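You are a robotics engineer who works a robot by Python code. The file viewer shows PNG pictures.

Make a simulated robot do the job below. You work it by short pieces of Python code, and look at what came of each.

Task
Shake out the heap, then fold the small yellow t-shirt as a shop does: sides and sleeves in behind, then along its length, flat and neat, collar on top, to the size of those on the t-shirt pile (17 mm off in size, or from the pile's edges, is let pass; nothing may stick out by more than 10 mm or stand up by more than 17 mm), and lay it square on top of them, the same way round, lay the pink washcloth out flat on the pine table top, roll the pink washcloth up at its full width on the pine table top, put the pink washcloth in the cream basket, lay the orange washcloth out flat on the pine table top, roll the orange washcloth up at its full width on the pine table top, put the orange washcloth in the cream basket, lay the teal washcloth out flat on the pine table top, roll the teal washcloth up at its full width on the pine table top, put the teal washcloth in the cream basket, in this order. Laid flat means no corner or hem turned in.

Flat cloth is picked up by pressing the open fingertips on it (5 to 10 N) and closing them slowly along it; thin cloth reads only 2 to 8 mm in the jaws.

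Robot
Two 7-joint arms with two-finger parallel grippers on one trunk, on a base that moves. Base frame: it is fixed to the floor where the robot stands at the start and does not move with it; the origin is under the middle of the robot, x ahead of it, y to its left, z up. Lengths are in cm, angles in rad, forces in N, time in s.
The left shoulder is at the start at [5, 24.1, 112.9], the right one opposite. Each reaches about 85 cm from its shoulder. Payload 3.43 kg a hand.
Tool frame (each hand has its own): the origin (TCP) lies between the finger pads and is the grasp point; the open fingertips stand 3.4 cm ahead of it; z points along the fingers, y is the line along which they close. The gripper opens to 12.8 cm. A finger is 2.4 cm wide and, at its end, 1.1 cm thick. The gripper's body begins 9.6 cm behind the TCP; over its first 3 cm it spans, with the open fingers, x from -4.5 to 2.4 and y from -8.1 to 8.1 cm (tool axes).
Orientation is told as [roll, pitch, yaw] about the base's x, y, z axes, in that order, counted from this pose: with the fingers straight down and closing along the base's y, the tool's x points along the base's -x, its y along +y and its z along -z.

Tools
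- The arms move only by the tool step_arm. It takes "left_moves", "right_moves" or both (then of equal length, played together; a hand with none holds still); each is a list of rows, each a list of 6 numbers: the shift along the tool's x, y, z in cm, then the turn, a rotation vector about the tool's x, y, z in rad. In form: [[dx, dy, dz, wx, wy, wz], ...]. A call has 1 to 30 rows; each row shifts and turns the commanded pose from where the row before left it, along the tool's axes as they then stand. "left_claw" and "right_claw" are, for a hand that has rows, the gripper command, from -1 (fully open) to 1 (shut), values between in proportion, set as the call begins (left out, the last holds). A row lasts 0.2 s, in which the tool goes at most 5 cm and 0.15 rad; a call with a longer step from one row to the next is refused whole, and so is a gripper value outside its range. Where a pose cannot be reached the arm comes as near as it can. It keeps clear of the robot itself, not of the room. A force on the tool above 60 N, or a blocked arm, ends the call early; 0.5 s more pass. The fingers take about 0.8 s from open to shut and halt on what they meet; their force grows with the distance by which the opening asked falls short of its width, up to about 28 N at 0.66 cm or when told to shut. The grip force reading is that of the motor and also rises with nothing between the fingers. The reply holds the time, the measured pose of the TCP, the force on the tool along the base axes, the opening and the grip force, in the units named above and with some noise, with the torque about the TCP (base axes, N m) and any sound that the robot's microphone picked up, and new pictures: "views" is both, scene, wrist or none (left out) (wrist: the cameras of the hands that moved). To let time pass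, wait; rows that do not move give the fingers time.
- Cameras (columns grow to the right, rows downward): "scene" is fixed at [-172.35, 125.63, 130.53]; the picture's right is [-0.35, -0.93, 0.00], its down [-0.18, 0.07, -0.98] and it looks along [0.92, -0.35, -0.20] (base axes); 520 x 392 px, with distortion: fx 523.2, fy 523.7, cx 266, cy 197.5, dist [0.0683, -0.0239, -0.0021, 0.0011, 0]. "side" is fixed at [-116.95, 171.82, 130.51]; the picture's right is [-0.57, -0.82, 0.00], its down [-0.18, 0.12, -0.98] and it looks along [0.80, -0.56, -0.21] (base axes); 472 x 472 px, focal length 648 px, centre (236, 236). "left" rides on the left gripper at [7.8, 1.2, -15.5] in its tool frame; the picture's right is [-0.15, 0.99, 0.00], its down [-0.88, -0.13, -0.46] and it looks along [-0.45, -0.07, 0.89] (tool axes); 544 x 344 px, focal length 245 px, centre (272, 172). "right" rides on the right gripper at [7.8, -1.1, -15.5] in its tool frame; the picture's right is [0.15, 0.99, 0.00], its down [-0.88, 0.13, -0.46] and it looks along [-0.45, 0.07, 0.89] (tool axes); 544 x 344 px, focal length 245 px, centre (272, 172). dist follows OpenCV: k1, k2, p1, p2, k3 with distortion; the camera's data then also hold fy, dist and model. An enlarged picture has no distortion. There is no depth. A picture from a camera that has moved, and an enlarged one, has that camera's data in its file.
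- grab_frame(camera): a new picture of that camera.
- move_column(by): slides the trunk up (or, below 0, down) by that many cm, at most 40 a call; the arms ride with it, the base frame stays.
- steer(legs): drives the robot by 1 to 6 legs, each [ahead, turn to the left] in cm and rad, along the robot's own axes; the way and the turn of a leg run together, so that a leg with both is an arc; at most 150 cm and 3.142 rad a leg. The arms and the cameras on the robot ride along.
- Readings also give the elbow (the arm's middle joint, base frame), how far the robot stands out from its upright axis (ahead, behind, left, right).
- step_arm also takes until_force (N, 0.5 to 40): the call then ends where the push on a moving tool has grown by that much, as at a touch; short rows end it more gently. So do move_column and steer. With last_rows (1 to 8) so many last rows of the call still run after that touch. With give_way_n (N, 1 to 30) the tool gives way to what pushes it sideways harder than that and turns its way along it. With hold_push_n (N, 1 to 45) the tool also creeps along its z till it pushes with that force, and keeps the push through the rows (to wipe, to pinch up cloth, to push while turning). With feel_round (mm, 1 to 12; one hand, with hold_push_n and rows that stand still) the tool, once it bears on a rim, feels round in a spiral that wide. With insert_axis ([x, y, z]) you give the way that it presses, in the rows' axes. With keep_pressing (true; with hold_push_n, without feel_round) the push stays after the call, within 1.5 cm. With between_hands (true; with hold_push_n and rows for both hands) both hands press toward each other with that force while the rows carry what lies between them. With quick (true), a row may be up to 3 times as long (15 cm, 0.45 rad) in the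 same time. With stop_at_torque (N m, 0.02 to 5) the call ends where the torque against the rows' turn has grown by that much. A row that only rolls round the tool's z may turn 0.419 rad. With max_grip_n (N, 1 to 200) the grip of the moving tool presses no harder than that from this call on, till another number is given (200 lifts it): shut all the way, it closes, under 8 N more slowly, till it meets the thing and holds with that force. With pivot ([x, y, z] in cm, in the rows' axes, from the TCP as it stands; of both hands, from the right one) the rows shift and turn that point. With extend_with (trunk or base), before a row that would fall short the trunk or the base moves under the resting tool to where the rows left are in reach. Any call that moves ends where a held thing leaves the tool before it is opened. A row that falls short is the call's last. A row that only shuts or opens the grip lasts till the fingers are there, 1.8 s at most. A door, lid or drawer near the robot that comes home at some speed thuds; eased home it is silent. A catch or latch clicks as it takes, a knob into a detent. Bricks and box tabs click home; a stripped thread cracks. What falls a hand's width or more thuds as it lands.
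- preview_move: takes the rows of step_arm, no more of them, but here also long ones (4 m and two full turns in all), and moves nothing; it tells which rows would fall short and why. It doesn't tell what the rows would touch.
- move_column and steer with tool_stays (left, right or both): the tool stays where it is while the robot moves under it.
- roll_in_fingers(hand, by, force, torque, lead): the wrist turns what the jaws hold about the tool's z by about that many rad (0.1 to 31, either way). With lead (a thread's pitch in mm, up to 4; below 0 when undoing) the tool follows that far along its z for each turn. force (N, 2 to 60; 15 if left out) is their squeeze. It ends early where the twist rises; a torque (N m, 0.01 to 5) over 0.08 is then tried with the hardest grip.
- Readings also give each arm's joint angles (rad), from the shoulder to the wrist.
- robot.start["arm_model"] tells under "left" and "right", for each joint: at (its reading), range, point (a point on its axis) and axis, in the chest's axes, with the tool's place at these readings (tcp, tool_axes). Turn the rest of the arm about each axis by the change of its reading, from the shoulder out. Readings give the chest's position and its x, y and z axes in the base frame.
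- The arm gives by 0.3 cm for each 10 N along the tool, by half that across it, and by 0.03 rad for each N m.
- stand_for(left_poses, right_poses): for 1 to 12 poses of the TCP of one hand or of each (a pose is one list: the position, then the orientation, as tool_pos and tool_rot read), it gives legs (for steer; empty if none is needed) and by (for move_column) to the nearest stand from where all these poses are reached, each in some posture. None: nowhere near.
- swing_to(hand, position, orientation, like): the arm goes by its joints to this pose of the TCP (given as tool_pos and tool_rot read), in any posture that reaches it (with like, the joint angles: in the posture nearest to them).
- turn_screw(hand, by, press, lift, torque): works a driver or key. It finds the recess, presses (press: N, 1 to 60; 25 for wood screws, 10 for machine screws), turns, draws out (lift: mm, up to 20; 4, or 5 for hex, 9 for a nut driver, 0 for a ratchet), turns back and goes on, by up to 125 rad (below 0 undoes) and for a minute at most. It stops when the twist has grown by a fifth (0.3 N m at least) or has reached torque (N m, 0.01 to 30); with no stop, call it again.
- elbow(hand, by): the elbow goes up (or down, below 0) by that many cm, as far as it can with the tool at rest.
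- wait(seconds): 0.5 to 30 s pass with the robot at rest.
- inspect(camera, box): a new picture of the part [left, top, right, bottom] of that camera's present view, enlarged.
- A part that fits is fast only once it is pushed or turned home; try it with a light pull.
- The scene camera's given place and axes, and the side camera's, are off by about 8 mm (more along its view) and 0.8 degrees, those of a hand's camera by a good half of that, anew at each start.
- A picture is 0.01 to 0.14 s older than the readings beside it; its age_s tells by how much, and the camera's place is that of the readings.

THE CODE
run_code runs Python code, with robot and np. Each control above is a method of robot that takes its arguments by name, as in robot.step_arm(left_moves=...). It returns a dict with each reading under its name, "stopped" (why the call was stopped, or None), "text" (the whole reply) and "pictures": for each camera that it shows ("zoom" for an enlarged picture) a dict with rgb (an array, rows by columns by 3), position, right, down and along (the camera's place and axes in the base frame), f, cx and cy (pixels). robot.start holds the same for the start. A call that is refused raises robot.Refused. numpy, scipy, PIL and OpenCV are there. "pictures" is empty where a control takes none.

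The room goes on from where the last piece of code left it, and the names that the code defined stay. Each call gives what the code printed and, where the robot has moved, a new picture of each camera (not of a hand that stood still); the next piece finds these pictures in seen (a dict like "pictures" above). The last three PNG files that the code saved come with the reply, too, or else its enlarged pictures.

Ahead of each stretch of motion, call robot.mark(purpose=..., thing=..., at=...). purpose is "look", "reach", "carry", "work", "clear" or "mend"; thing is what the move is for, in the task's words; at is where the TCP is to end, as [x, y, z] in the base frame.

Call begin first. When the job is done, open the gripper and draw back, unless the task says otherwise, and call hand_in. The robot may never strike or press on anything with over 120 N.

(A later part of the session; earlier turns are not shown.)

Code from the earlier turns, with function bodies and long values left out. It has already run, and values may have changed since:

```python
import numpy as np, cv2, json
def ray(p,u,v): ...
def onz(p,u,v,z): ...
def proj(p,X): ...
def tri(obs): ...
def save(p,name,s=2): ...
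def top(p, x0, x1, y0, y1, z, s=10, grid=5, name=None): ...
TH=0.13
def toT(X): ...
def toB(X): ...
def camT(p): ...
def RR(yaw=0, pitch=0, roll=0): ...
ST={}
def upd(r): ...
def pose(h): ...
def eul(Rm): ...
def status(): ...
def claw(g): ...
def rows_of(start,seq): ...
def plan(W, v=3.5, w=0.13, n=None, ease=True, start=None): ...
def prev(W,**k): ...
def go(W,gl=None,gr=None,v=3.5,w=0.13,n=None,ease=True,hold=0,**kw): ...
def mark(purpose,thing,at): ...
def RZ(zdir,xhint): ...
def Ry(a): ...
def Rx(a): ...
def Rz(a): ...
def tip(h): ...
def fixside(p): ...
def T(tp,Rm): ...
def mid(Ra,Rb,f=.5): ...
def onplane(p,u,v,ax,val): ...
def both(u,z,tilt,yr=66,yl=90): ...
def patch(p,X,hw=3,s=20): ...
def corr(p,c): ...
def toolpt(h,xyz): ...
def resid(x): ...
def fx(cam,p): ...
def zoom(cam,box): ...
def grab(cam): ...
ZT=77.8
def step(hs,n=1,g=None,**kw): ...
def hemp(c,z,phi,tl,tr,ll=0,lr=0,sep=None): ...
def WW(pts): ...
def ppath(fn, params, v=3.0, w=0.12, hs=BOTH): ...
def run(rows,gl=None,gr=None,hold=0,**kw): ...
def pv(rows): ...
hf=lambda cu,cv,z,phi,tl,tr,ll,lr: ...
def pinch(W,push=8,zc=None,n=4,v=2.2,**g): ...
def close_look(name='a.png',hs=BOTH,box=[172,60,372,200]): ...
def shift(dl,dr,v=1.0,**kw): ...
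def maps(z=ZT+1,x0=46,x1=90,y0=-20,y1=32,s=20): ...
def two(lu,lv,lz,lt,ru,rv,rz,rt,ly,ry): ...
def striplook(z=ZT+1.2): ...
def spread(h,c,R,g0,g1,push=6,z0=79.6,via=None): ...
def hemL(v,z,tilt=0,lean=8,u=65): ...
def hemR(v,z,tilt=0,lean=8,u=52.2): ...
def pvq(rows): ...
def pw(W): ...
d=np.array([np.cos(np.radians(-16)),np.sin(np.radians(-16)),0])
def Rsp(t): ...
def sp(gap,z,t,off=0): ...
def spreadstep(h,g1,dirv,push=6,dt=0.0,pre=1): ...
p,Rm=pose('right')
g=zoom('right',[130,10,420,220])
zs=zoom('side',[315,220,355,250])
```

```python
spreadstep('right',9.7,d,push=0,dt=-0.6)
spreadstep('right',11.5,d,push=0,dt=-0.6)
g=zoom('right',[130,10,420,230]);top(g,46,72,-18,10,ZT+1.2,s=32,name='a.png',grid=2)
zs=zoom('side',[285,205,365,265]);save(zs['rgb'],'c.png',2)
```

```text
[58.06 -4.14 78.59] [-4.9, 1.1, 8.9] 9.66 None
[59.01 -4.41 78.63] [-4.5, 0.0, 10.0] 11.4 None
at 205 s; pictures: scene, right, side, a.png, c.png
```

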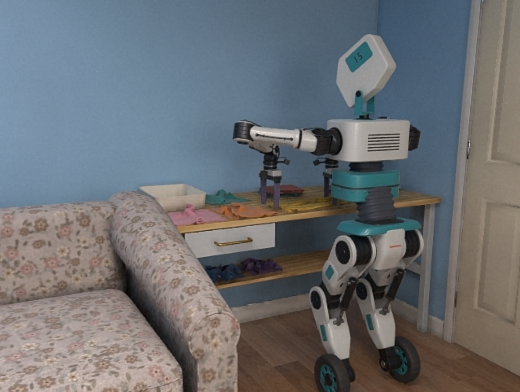

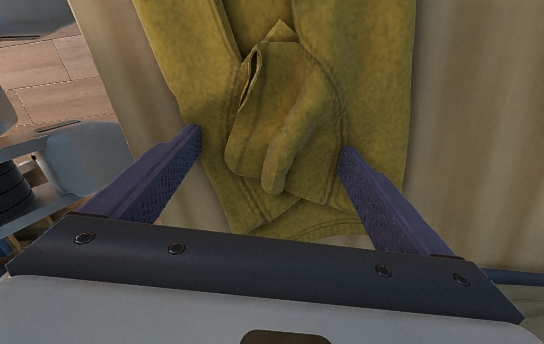

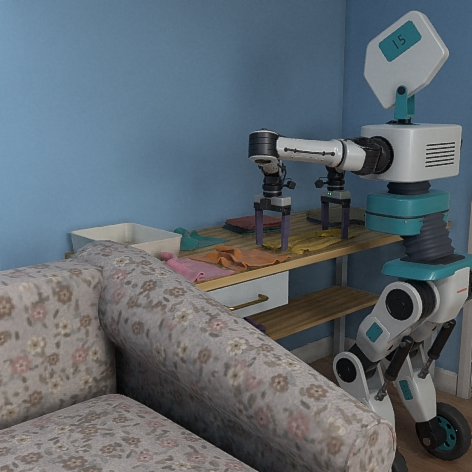

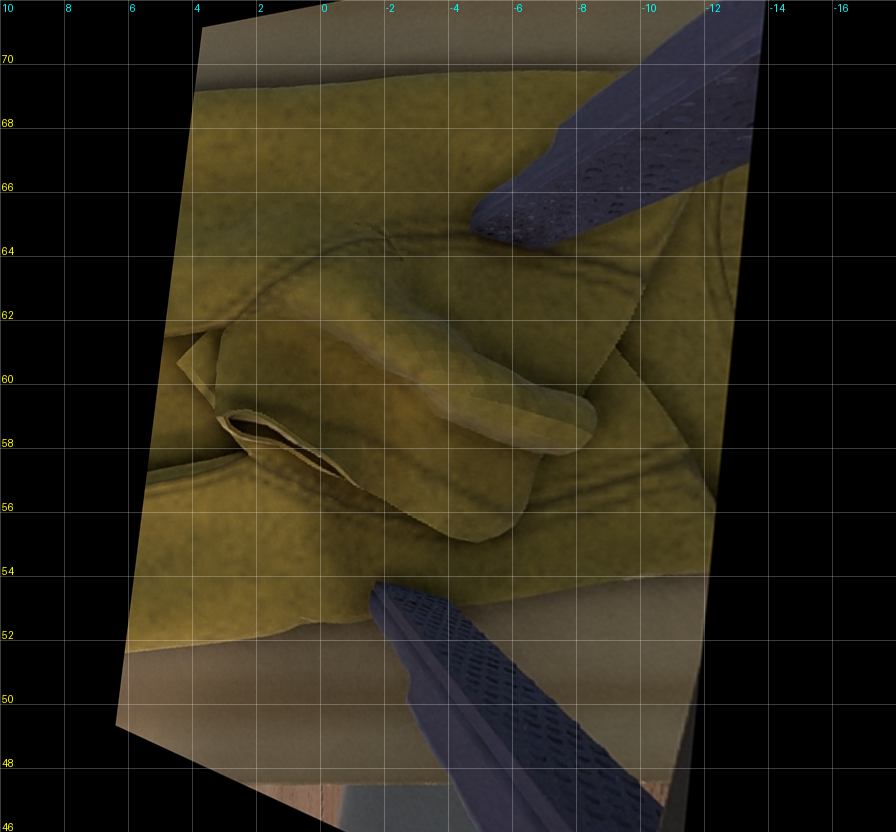

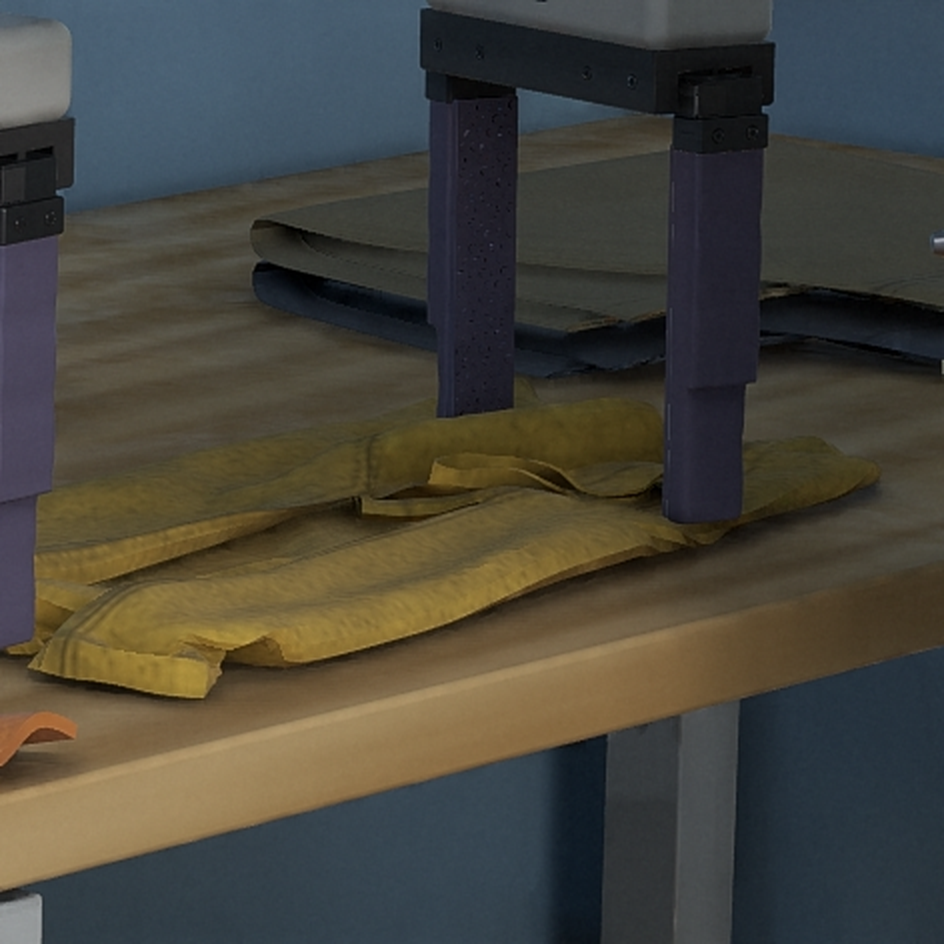

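```python
a=-26;d=np.array([np.cos(np.radians(a)),np.sin(np.radians(a)),0])
def pinpose(P,gap,t,a,yaw0=-90):
    R_=Rz(a)@Ry(-t)@RR(yaw0);Y=Rz(a)@Ry(-t)@np.array([1.,0,0])
    return T(np.array(P,float)+Y*gap/2,R_)
P=np.array([56.5,-4.3,78.55])
p,Rm=pose('right')
mark('mend','small yellow t-shirt',[61,-6.5,82.4])
run(plan({'right':[(p+[0,0,4.2],Rm)]},v=2.5))
run(plan({'right':[pinpose(P+[-.5,0.2,4.3],0.5,8,a),pinpose(P+[-.4,0.2,2.2],0.5,8,a),pinpose(P+[0,0,0.9],0.5,8,a),pinpose(P,0.5,8,a)]},v=1.2),gr=0.5,hold=1)
print(tip('right').round(2),ST['right_ft_force'],ST['right_finger_gap'])
g=zoom('right',[150,30,400,210]);save(g,'a.png',2)
zs=zoom('side',[305,215,355,250]);save(zs['rgb'],'c.png',2)
```

```text
[56.69 -4.34 78.69] [-2.5, 0.6, 4.7] 1.7
at 209 s; pictures: scene, right, side, a.png, c.png
```

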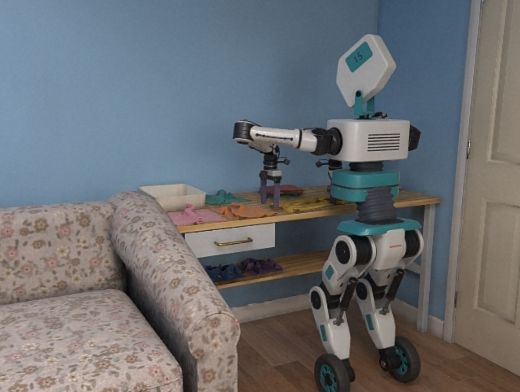

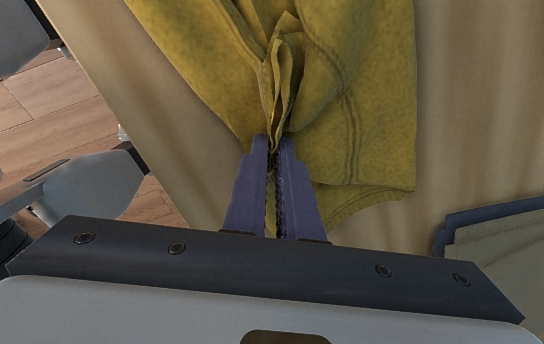

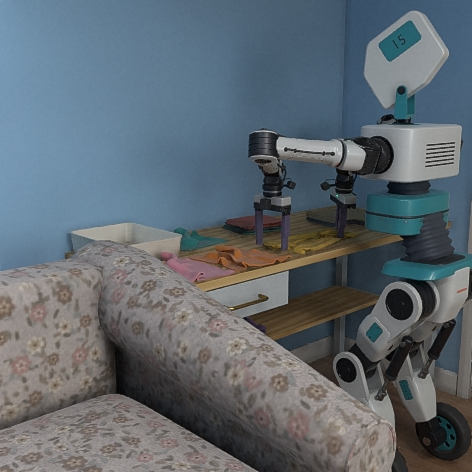

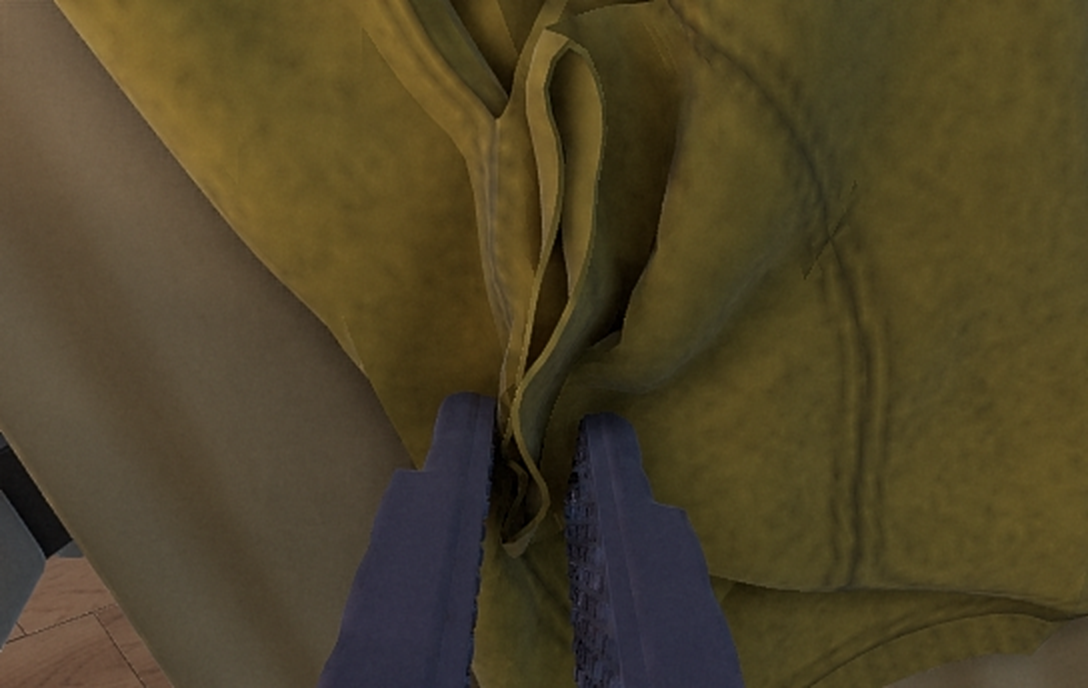

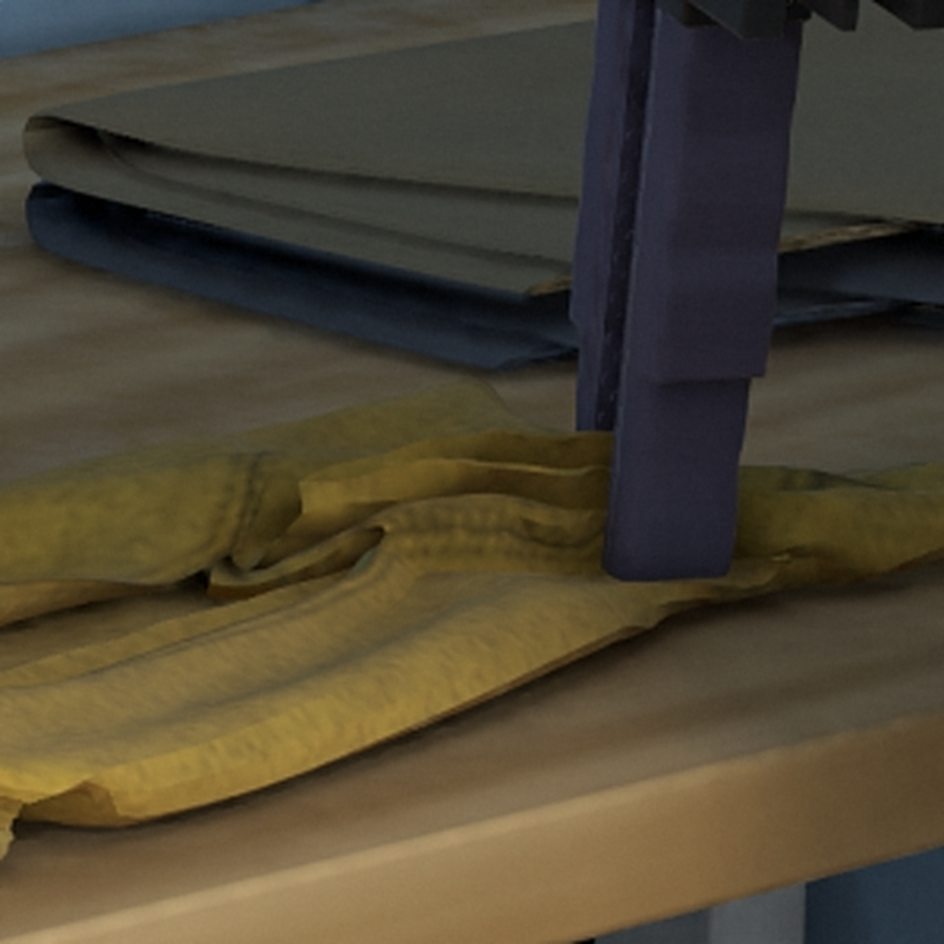

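```python
r=upd(robot.wait(seconds=0.5));status()
g=zoom('right',[130,10,430,230]);top(g,46,72,-18,10,ZT+1.2,s=32,name='a.png',grid=2)
```

```text
left p [57.39 31.31 83.8 ] ypr [93.   0.2 -0.3] gap 10.21 gf 0.0 F [-0.4  0.9 -1. ] q [1.88, 1.126, -2.128, 2.117, -1.604, 1.26, -0.557] elb [ 39.  54. 116.]
right p [56.34 -4.12 82.1 ] ypr [-116.4   -0.1    8.2] gap 0.76 gf 13.9 F [-2.8 -0.3  8. ] q [1.798, 0.307, -2.053, 2.044, -1.686, 1.192, 0.621] elb [ 54. -29. 119.]
t 209.8 stopped None chest [ 19.73   2.3  112.93]
at 210 s; pictures: scene, side, a.png
```

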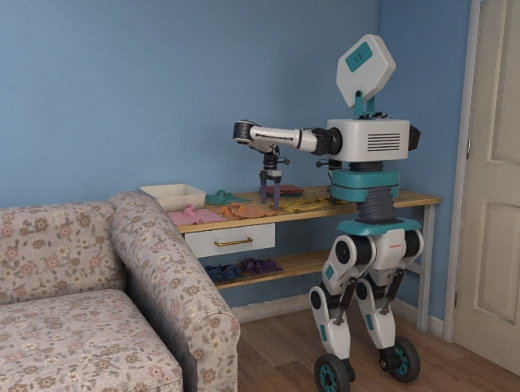

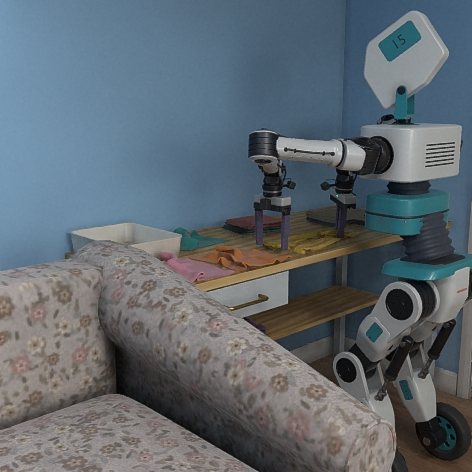

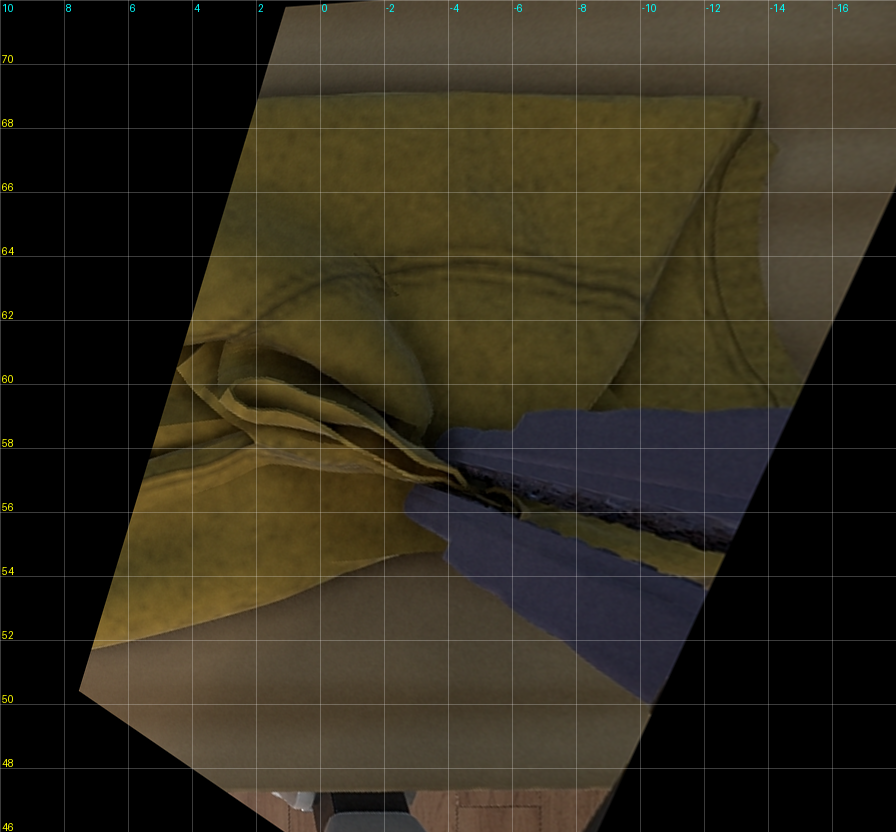

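```python
p,Rm=pose('right');tp=tip('right')
rows=plan({'right':[T(tp+[0,0,-0.12],Rz(a)@Ry(-3)@RR(-90))]},n=2)
run(rows,gr=5.6,hold=1,max_grip_n=200)
print(tip('right').round(2),ST['right_ft_force'],ST['right_finger_gap'])
g=zoom('right',[130,10,430,230]);top(g,46,72,-18,10,ZT+1.2,s=32,name='a.png',grid=2)
save(zoom('right',[170,40,380,200]),'b.png',2)
zs=zoom('side',[305,215,355,250]);save(zs['rgb'],'c.png',2)
```

```text
[56.7  -4.32 78.6 ] [-3.3, 0.6, 4.5] 5.52
at 211 s; pictures: scene, right, side, a.png, b.png, c.png
```

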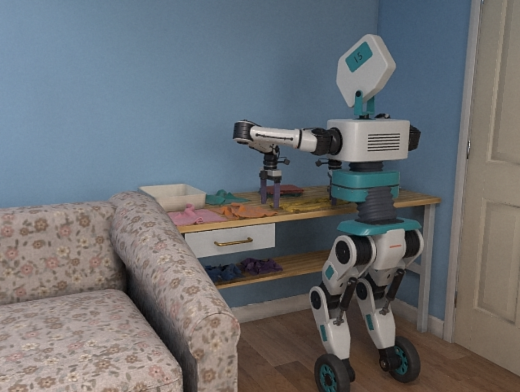

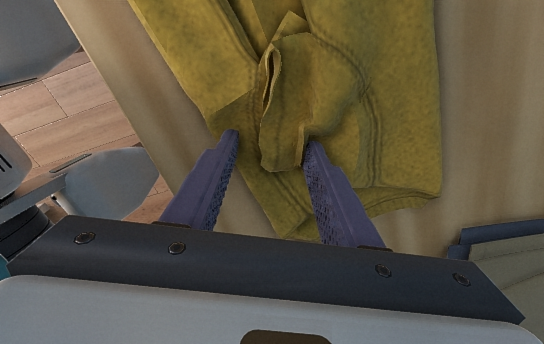

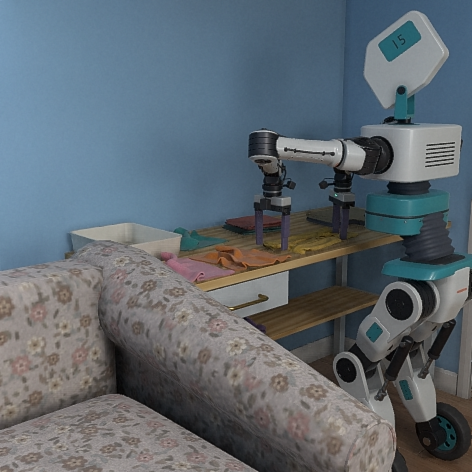

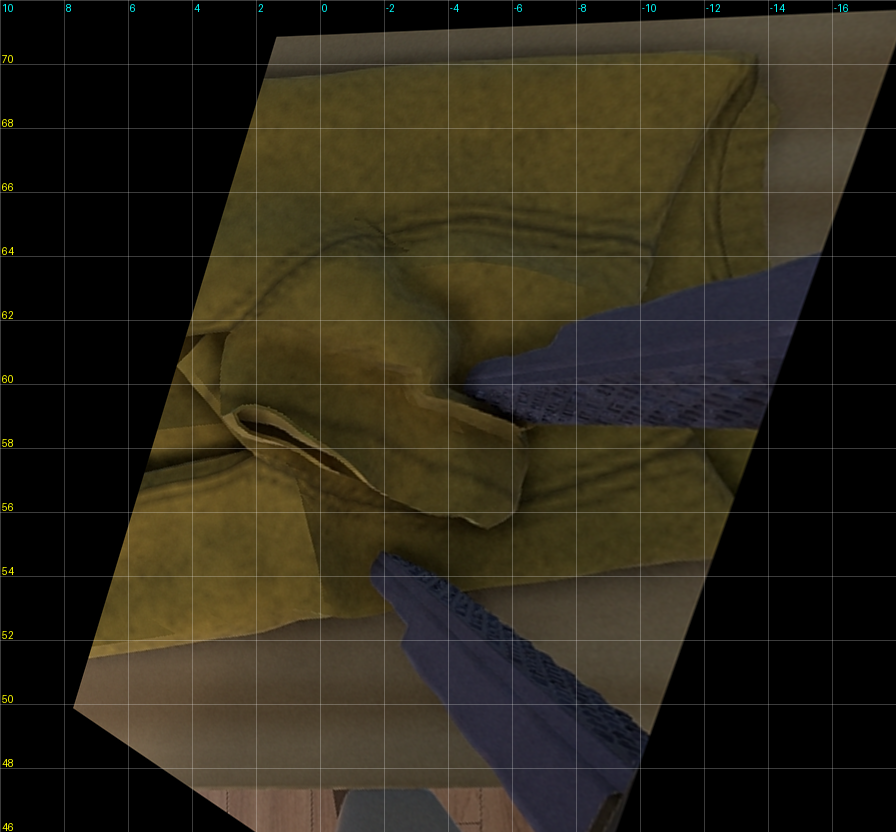

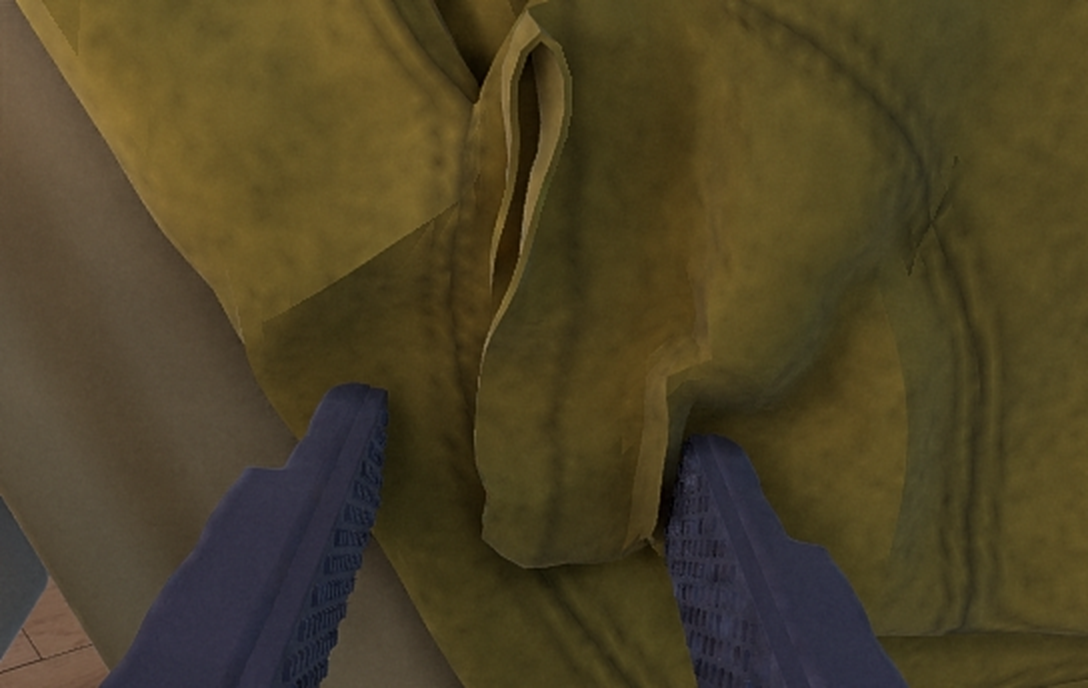

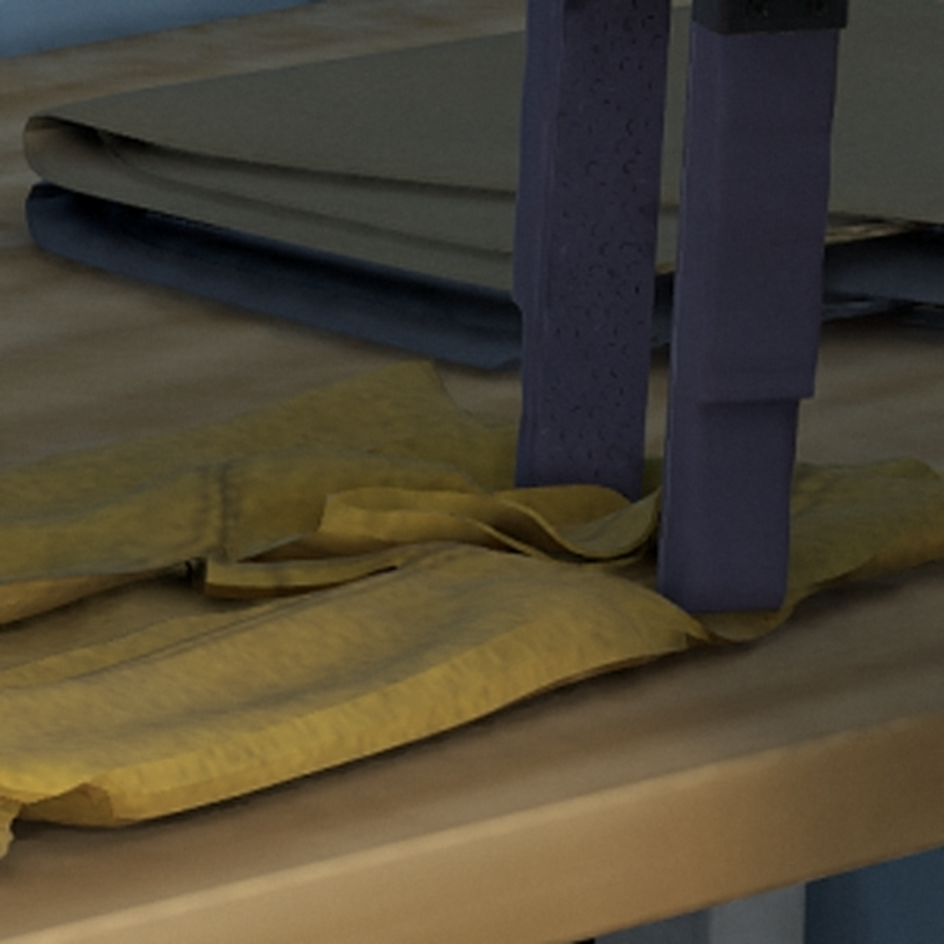

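```python
mark('reach','small yellow t-shirt',[56,2,92])
p,Rm=pose('right')
run(plan({'right':[(p+[0,0,3.5],Rm),T([59,-3,89],RR(-100))]},v=2.5))
g=zoom('right',[130,0,430,230]);top(g,46,74,-18,12,ZT+1.2,s=30,name='a.png',grid=2)
zs=zoom('side',[285,210,355,260]);save(zs['rgb'],'c.png',3)
```

```text
at 213 s; pictures: scene, right, side, a.png, c.png
```

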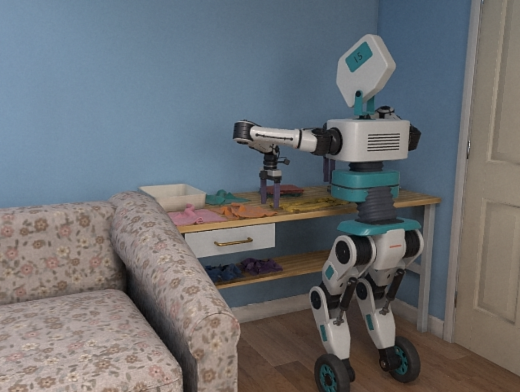

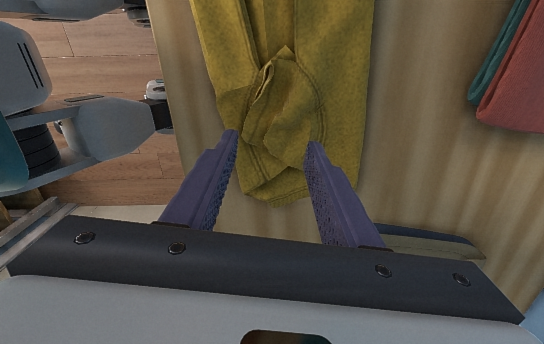

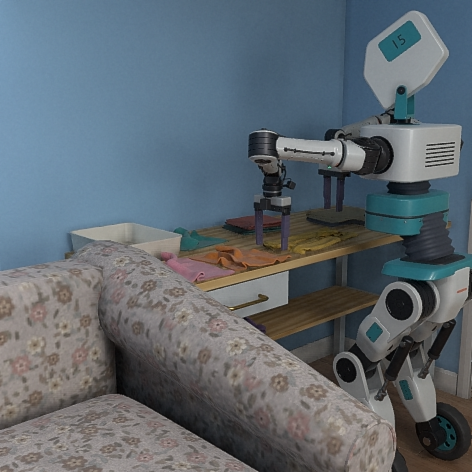

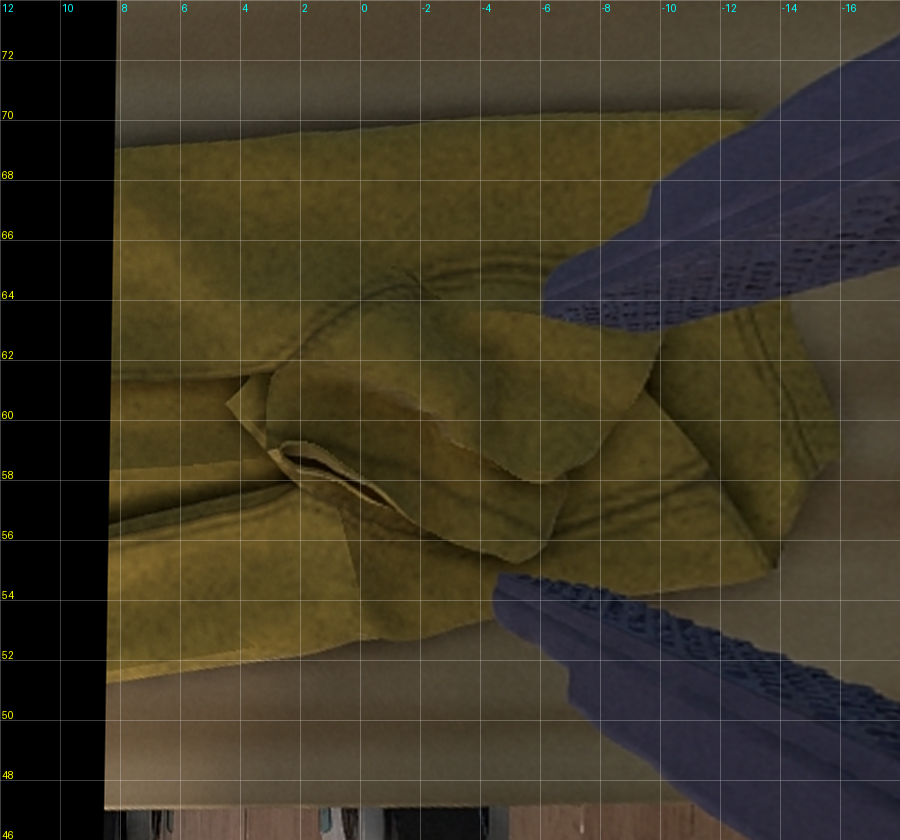

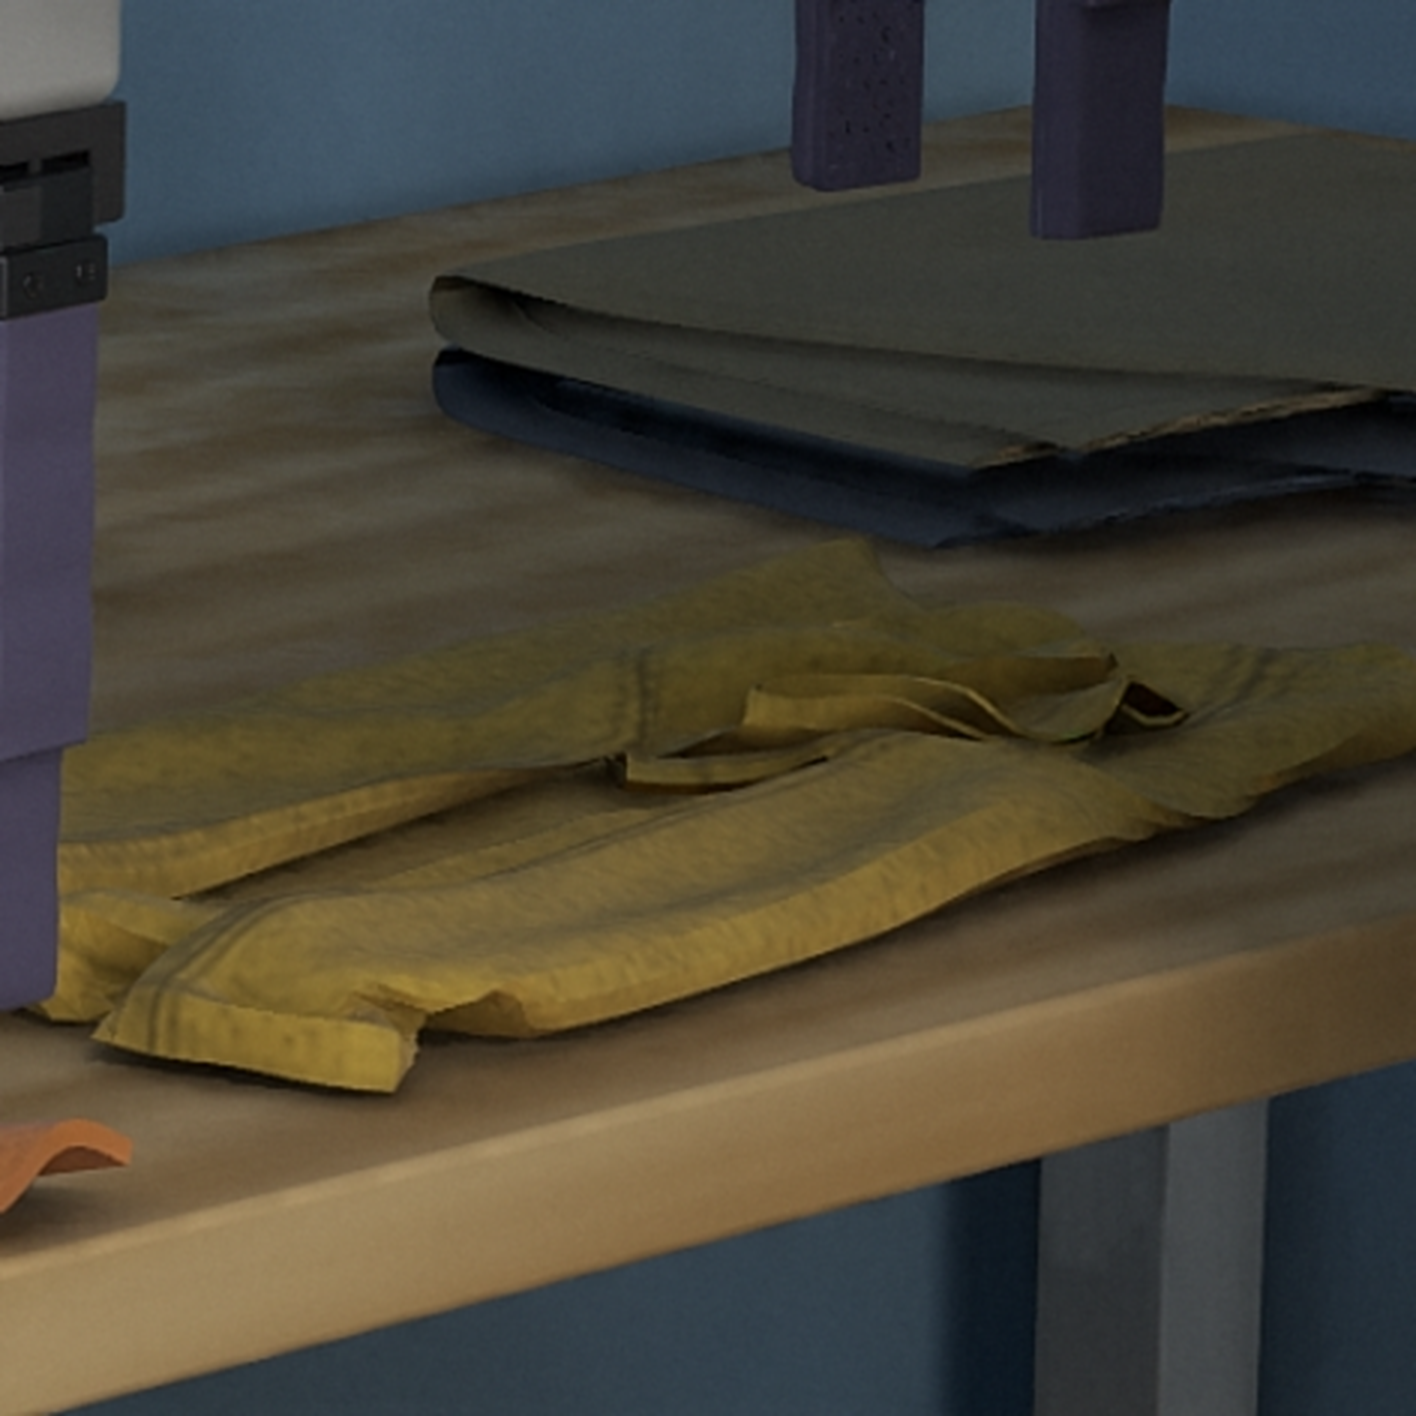

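```python
g=zoom('left',[110,0,420,200]);top(g,46,72,12,36,ZT+1.2,s=34,name='a.png',grid=2);save(zoom('left',[140,0,400,150]),'b.png',2)
print(robot.stand_for(left_poses=[[*toB(T([65,28,79],RR(180))[0]),0,0,np.radians(180)+TH]],right_poses=[[*toB(T([52.3,26,79],RR(0))[0]),0,0,TH]])['text'])
```

```text
legs: [[0.0, -1.571], [-7.5, 0.0], [0.0, 1.571]]
by: 0.0
at 213 s; pictures: scene, side, a.png, b.png
```

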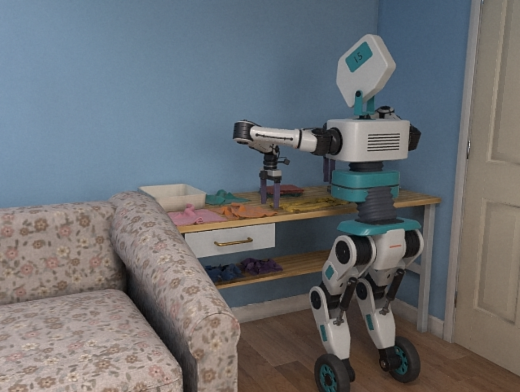

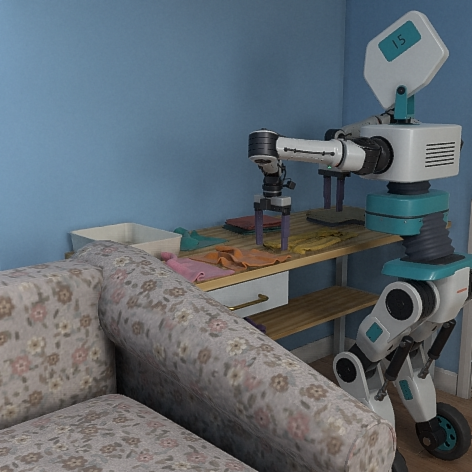

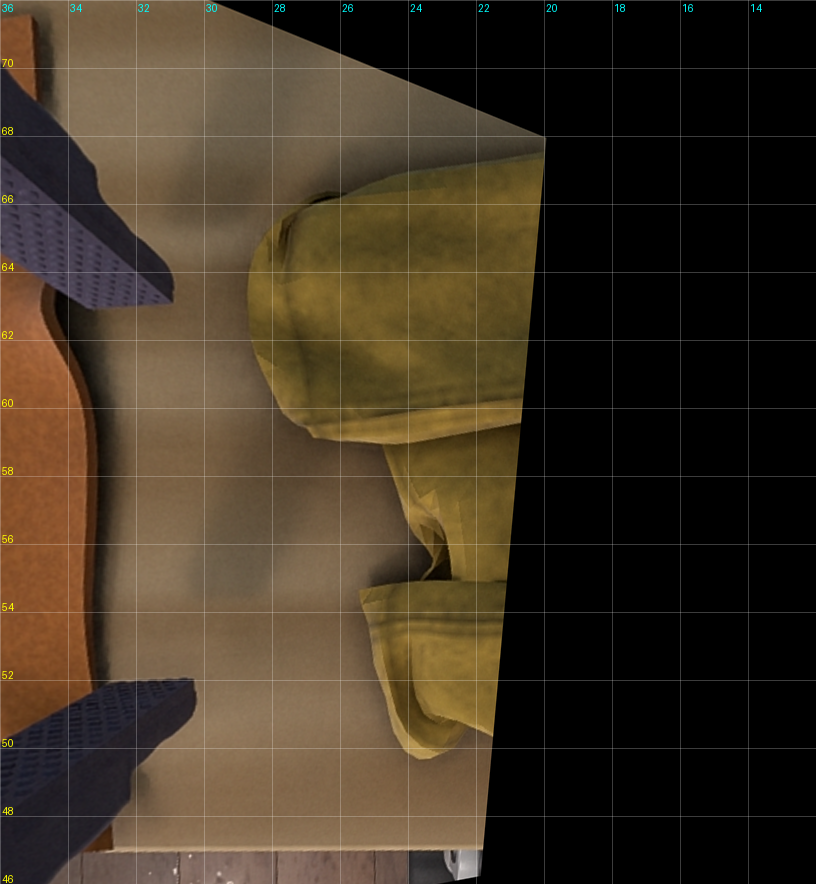

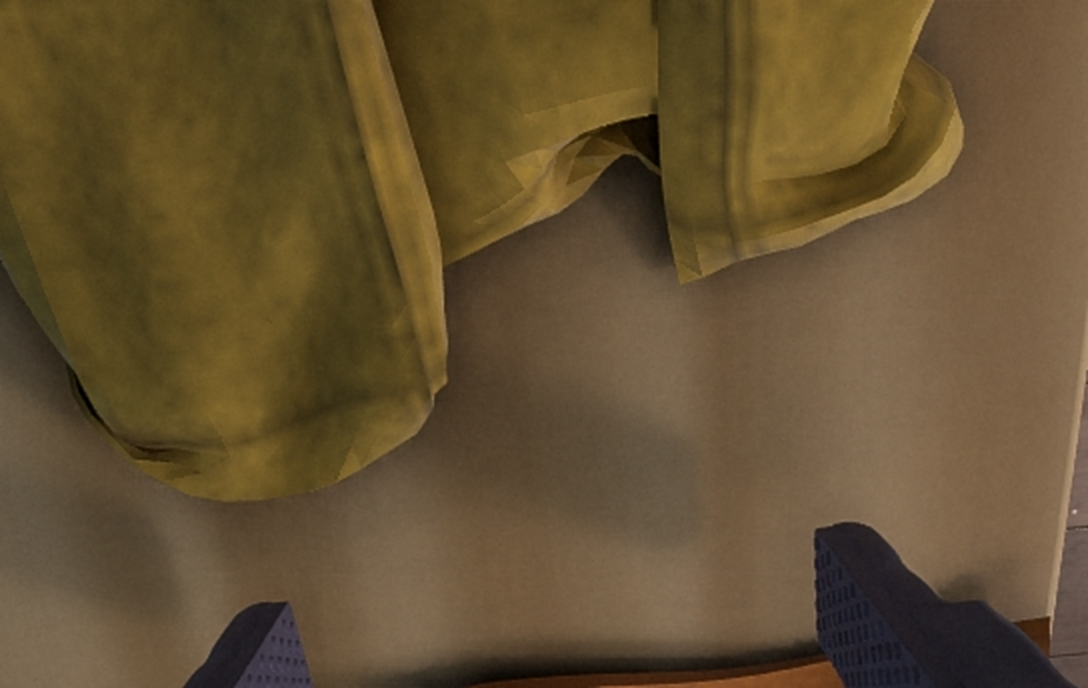

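```python
SA=6.3
def hL(u,v,z,tilt=0,lean=4): return T([u,v,z],Rz(SA)@Rx(tilt)@Ry(lean)@RR(180))
def hR(u,v,z,tilt=0,lean=4): return T([u,v,z],Rz(SA)@Rx(tilt)@Ry(-lean)@RR(0))
mark('reach','small yellow t-shirt',[58,25.5,84])
pl,Rl=pose('left')
W={'left':[(pl+[0.5,0,3.5],Rl),hL(65.5,29,85.5)],'right':[T([57.5,0,89],RR(-80)),T([55.5,7,87],RR(-12))]}
rows=plan(W,v=3,w=0.14)
if pv(rows):
    run(rows,gl=4.6,gr=4.2,max_grip_n=200)
    r=upd(robot.steer(legs=[[0,np.radians(15)]],tool_stays='left'));print(r['stopped'],ST['robot x, y, heading'])
    status()
    W={'left':[hL(64.3,27.3,82.5),hL(64.3,27.3,79.2)],'right':[hR(52.3,23.7,82.5),hR(52.3,23.7,79.2)]}
    pv(plan(W,v=2.5))
```

```text
16 rows: every row is in reach
None [19.33, 4.58, 0.384]
left p [65.84 28.79 88.85] ypr [-173.4   -4.2   -0.1] gap 4.62 gf 0.0 F [-2.2  0.5 -0.8] q [1.812, 0.428, -1.963, 1.405, -1.25, 1.382, 0.745] elb [ 43.  45. 119.]
right p [53.13 16.02 90.39] ypr [ 2.5  0.  -0.2] gap 4.18 gf 0.0 F [0.9 2.1 1.1] q [1.768, 0.087, -1.728, 1.747, -1.4, 1.405, -1.299] elb [ 60. -13. 119.]
t 219.3 stopped None chest [ 19.76   2.3  112.95]
7 rows: every row is in reach
at 219 s; pictures: scene, right, left, side
```

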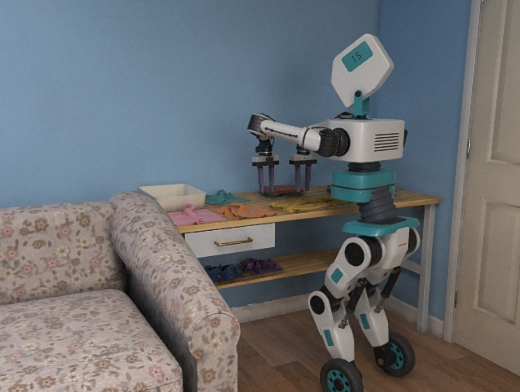

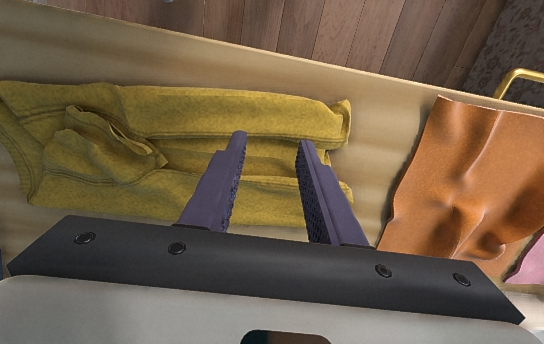

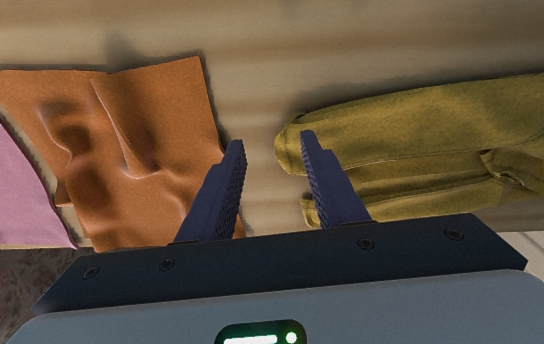

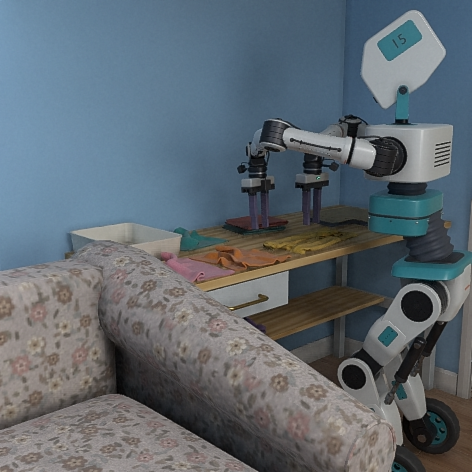

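```python
g=maps(ZT+1.0,44,76,-18,36,s=20)
```

```text
at 219 s; pictures: a.png, b.png
```

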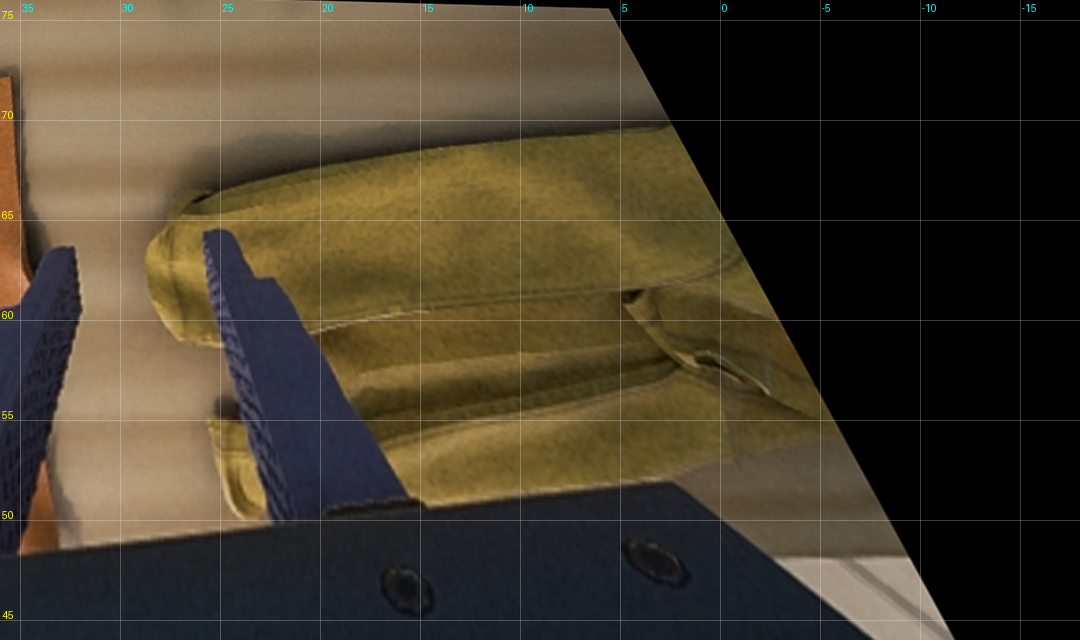

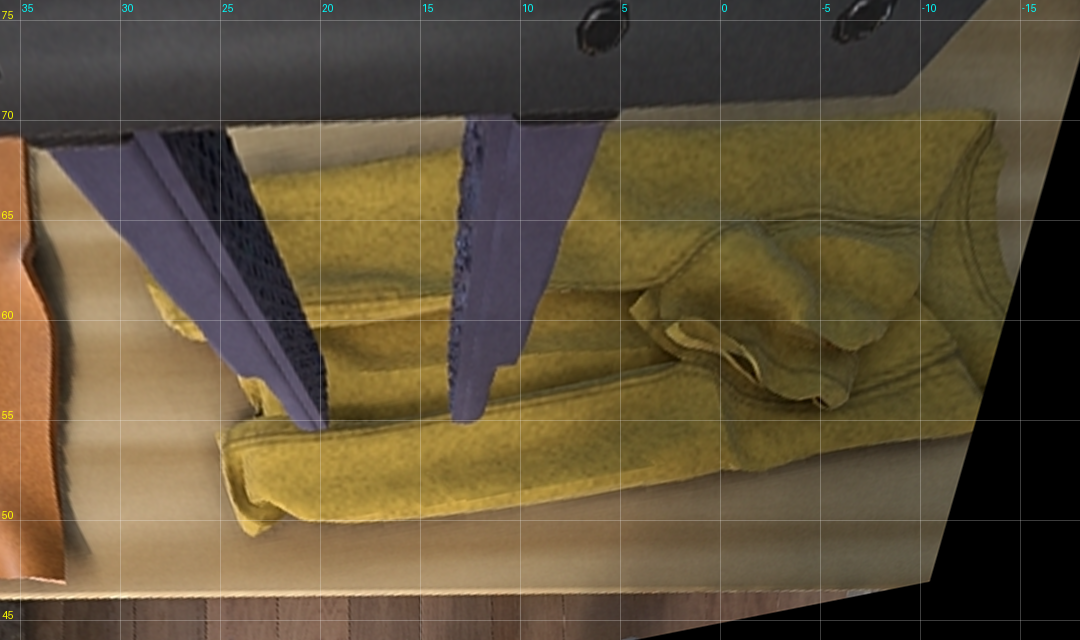

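```python
mark('reach','small yellow t-shirt',[58,25.5,81.7])
W={'left':[hL(64.2,27.2,82.5),hL(64.2,27.2,78.7)],'right':[hR(52.3,23.5,82.5),hR(52.3,23.5,78.7)]}
pinch(W,push=8)
status()
close_look('a.png')
zs=zoom('side',[255,215,335,265]);save(zs['rgb'],'c.png',2)
```

```text
["left joints allow a turn about the tool's z of: [3.84, -2.269]", "right joints allow a turn about the tool's z of: [4.363, -1.571]"]
pressed {'left': (array([64.19, 27.13, 78.56]), 6.6), 'right': (array([52.3 , 23.53, 78.56]), 8.1)}
closed {'left': (array([64.2 , 27.01, 78.54]), 8.4, 0.32), 'right': (array([52.33, 23.46, 78.57]), 8.2, 0.42)}
left p [64.42 27.05 81.93] ypr [-173.8   -3.8    0.2] gap 0.32 gf 28.2 F [-0.8 -1.3  8.4] q [1.698, 0.41, -2.007, 1.456, -1.346, 1.248, 0.82] elb [ 44.  45. 116.]
right p [52.09 23.43 81.96] ypr [ 6.5 -4.1  0.1] gap 0.42 gf 28.1 F [-1.  -1.3  8.2] q [1.62, -0.187, -1.859, 1.473, -1.562, 1.295, -1.335] elb [ 58.  -5. 114.]
t 224.5 stopped None chest [ 19.67   2.23 112.96]
at 225 s; pictures: scene, right, left, side, a.png, c.png
```

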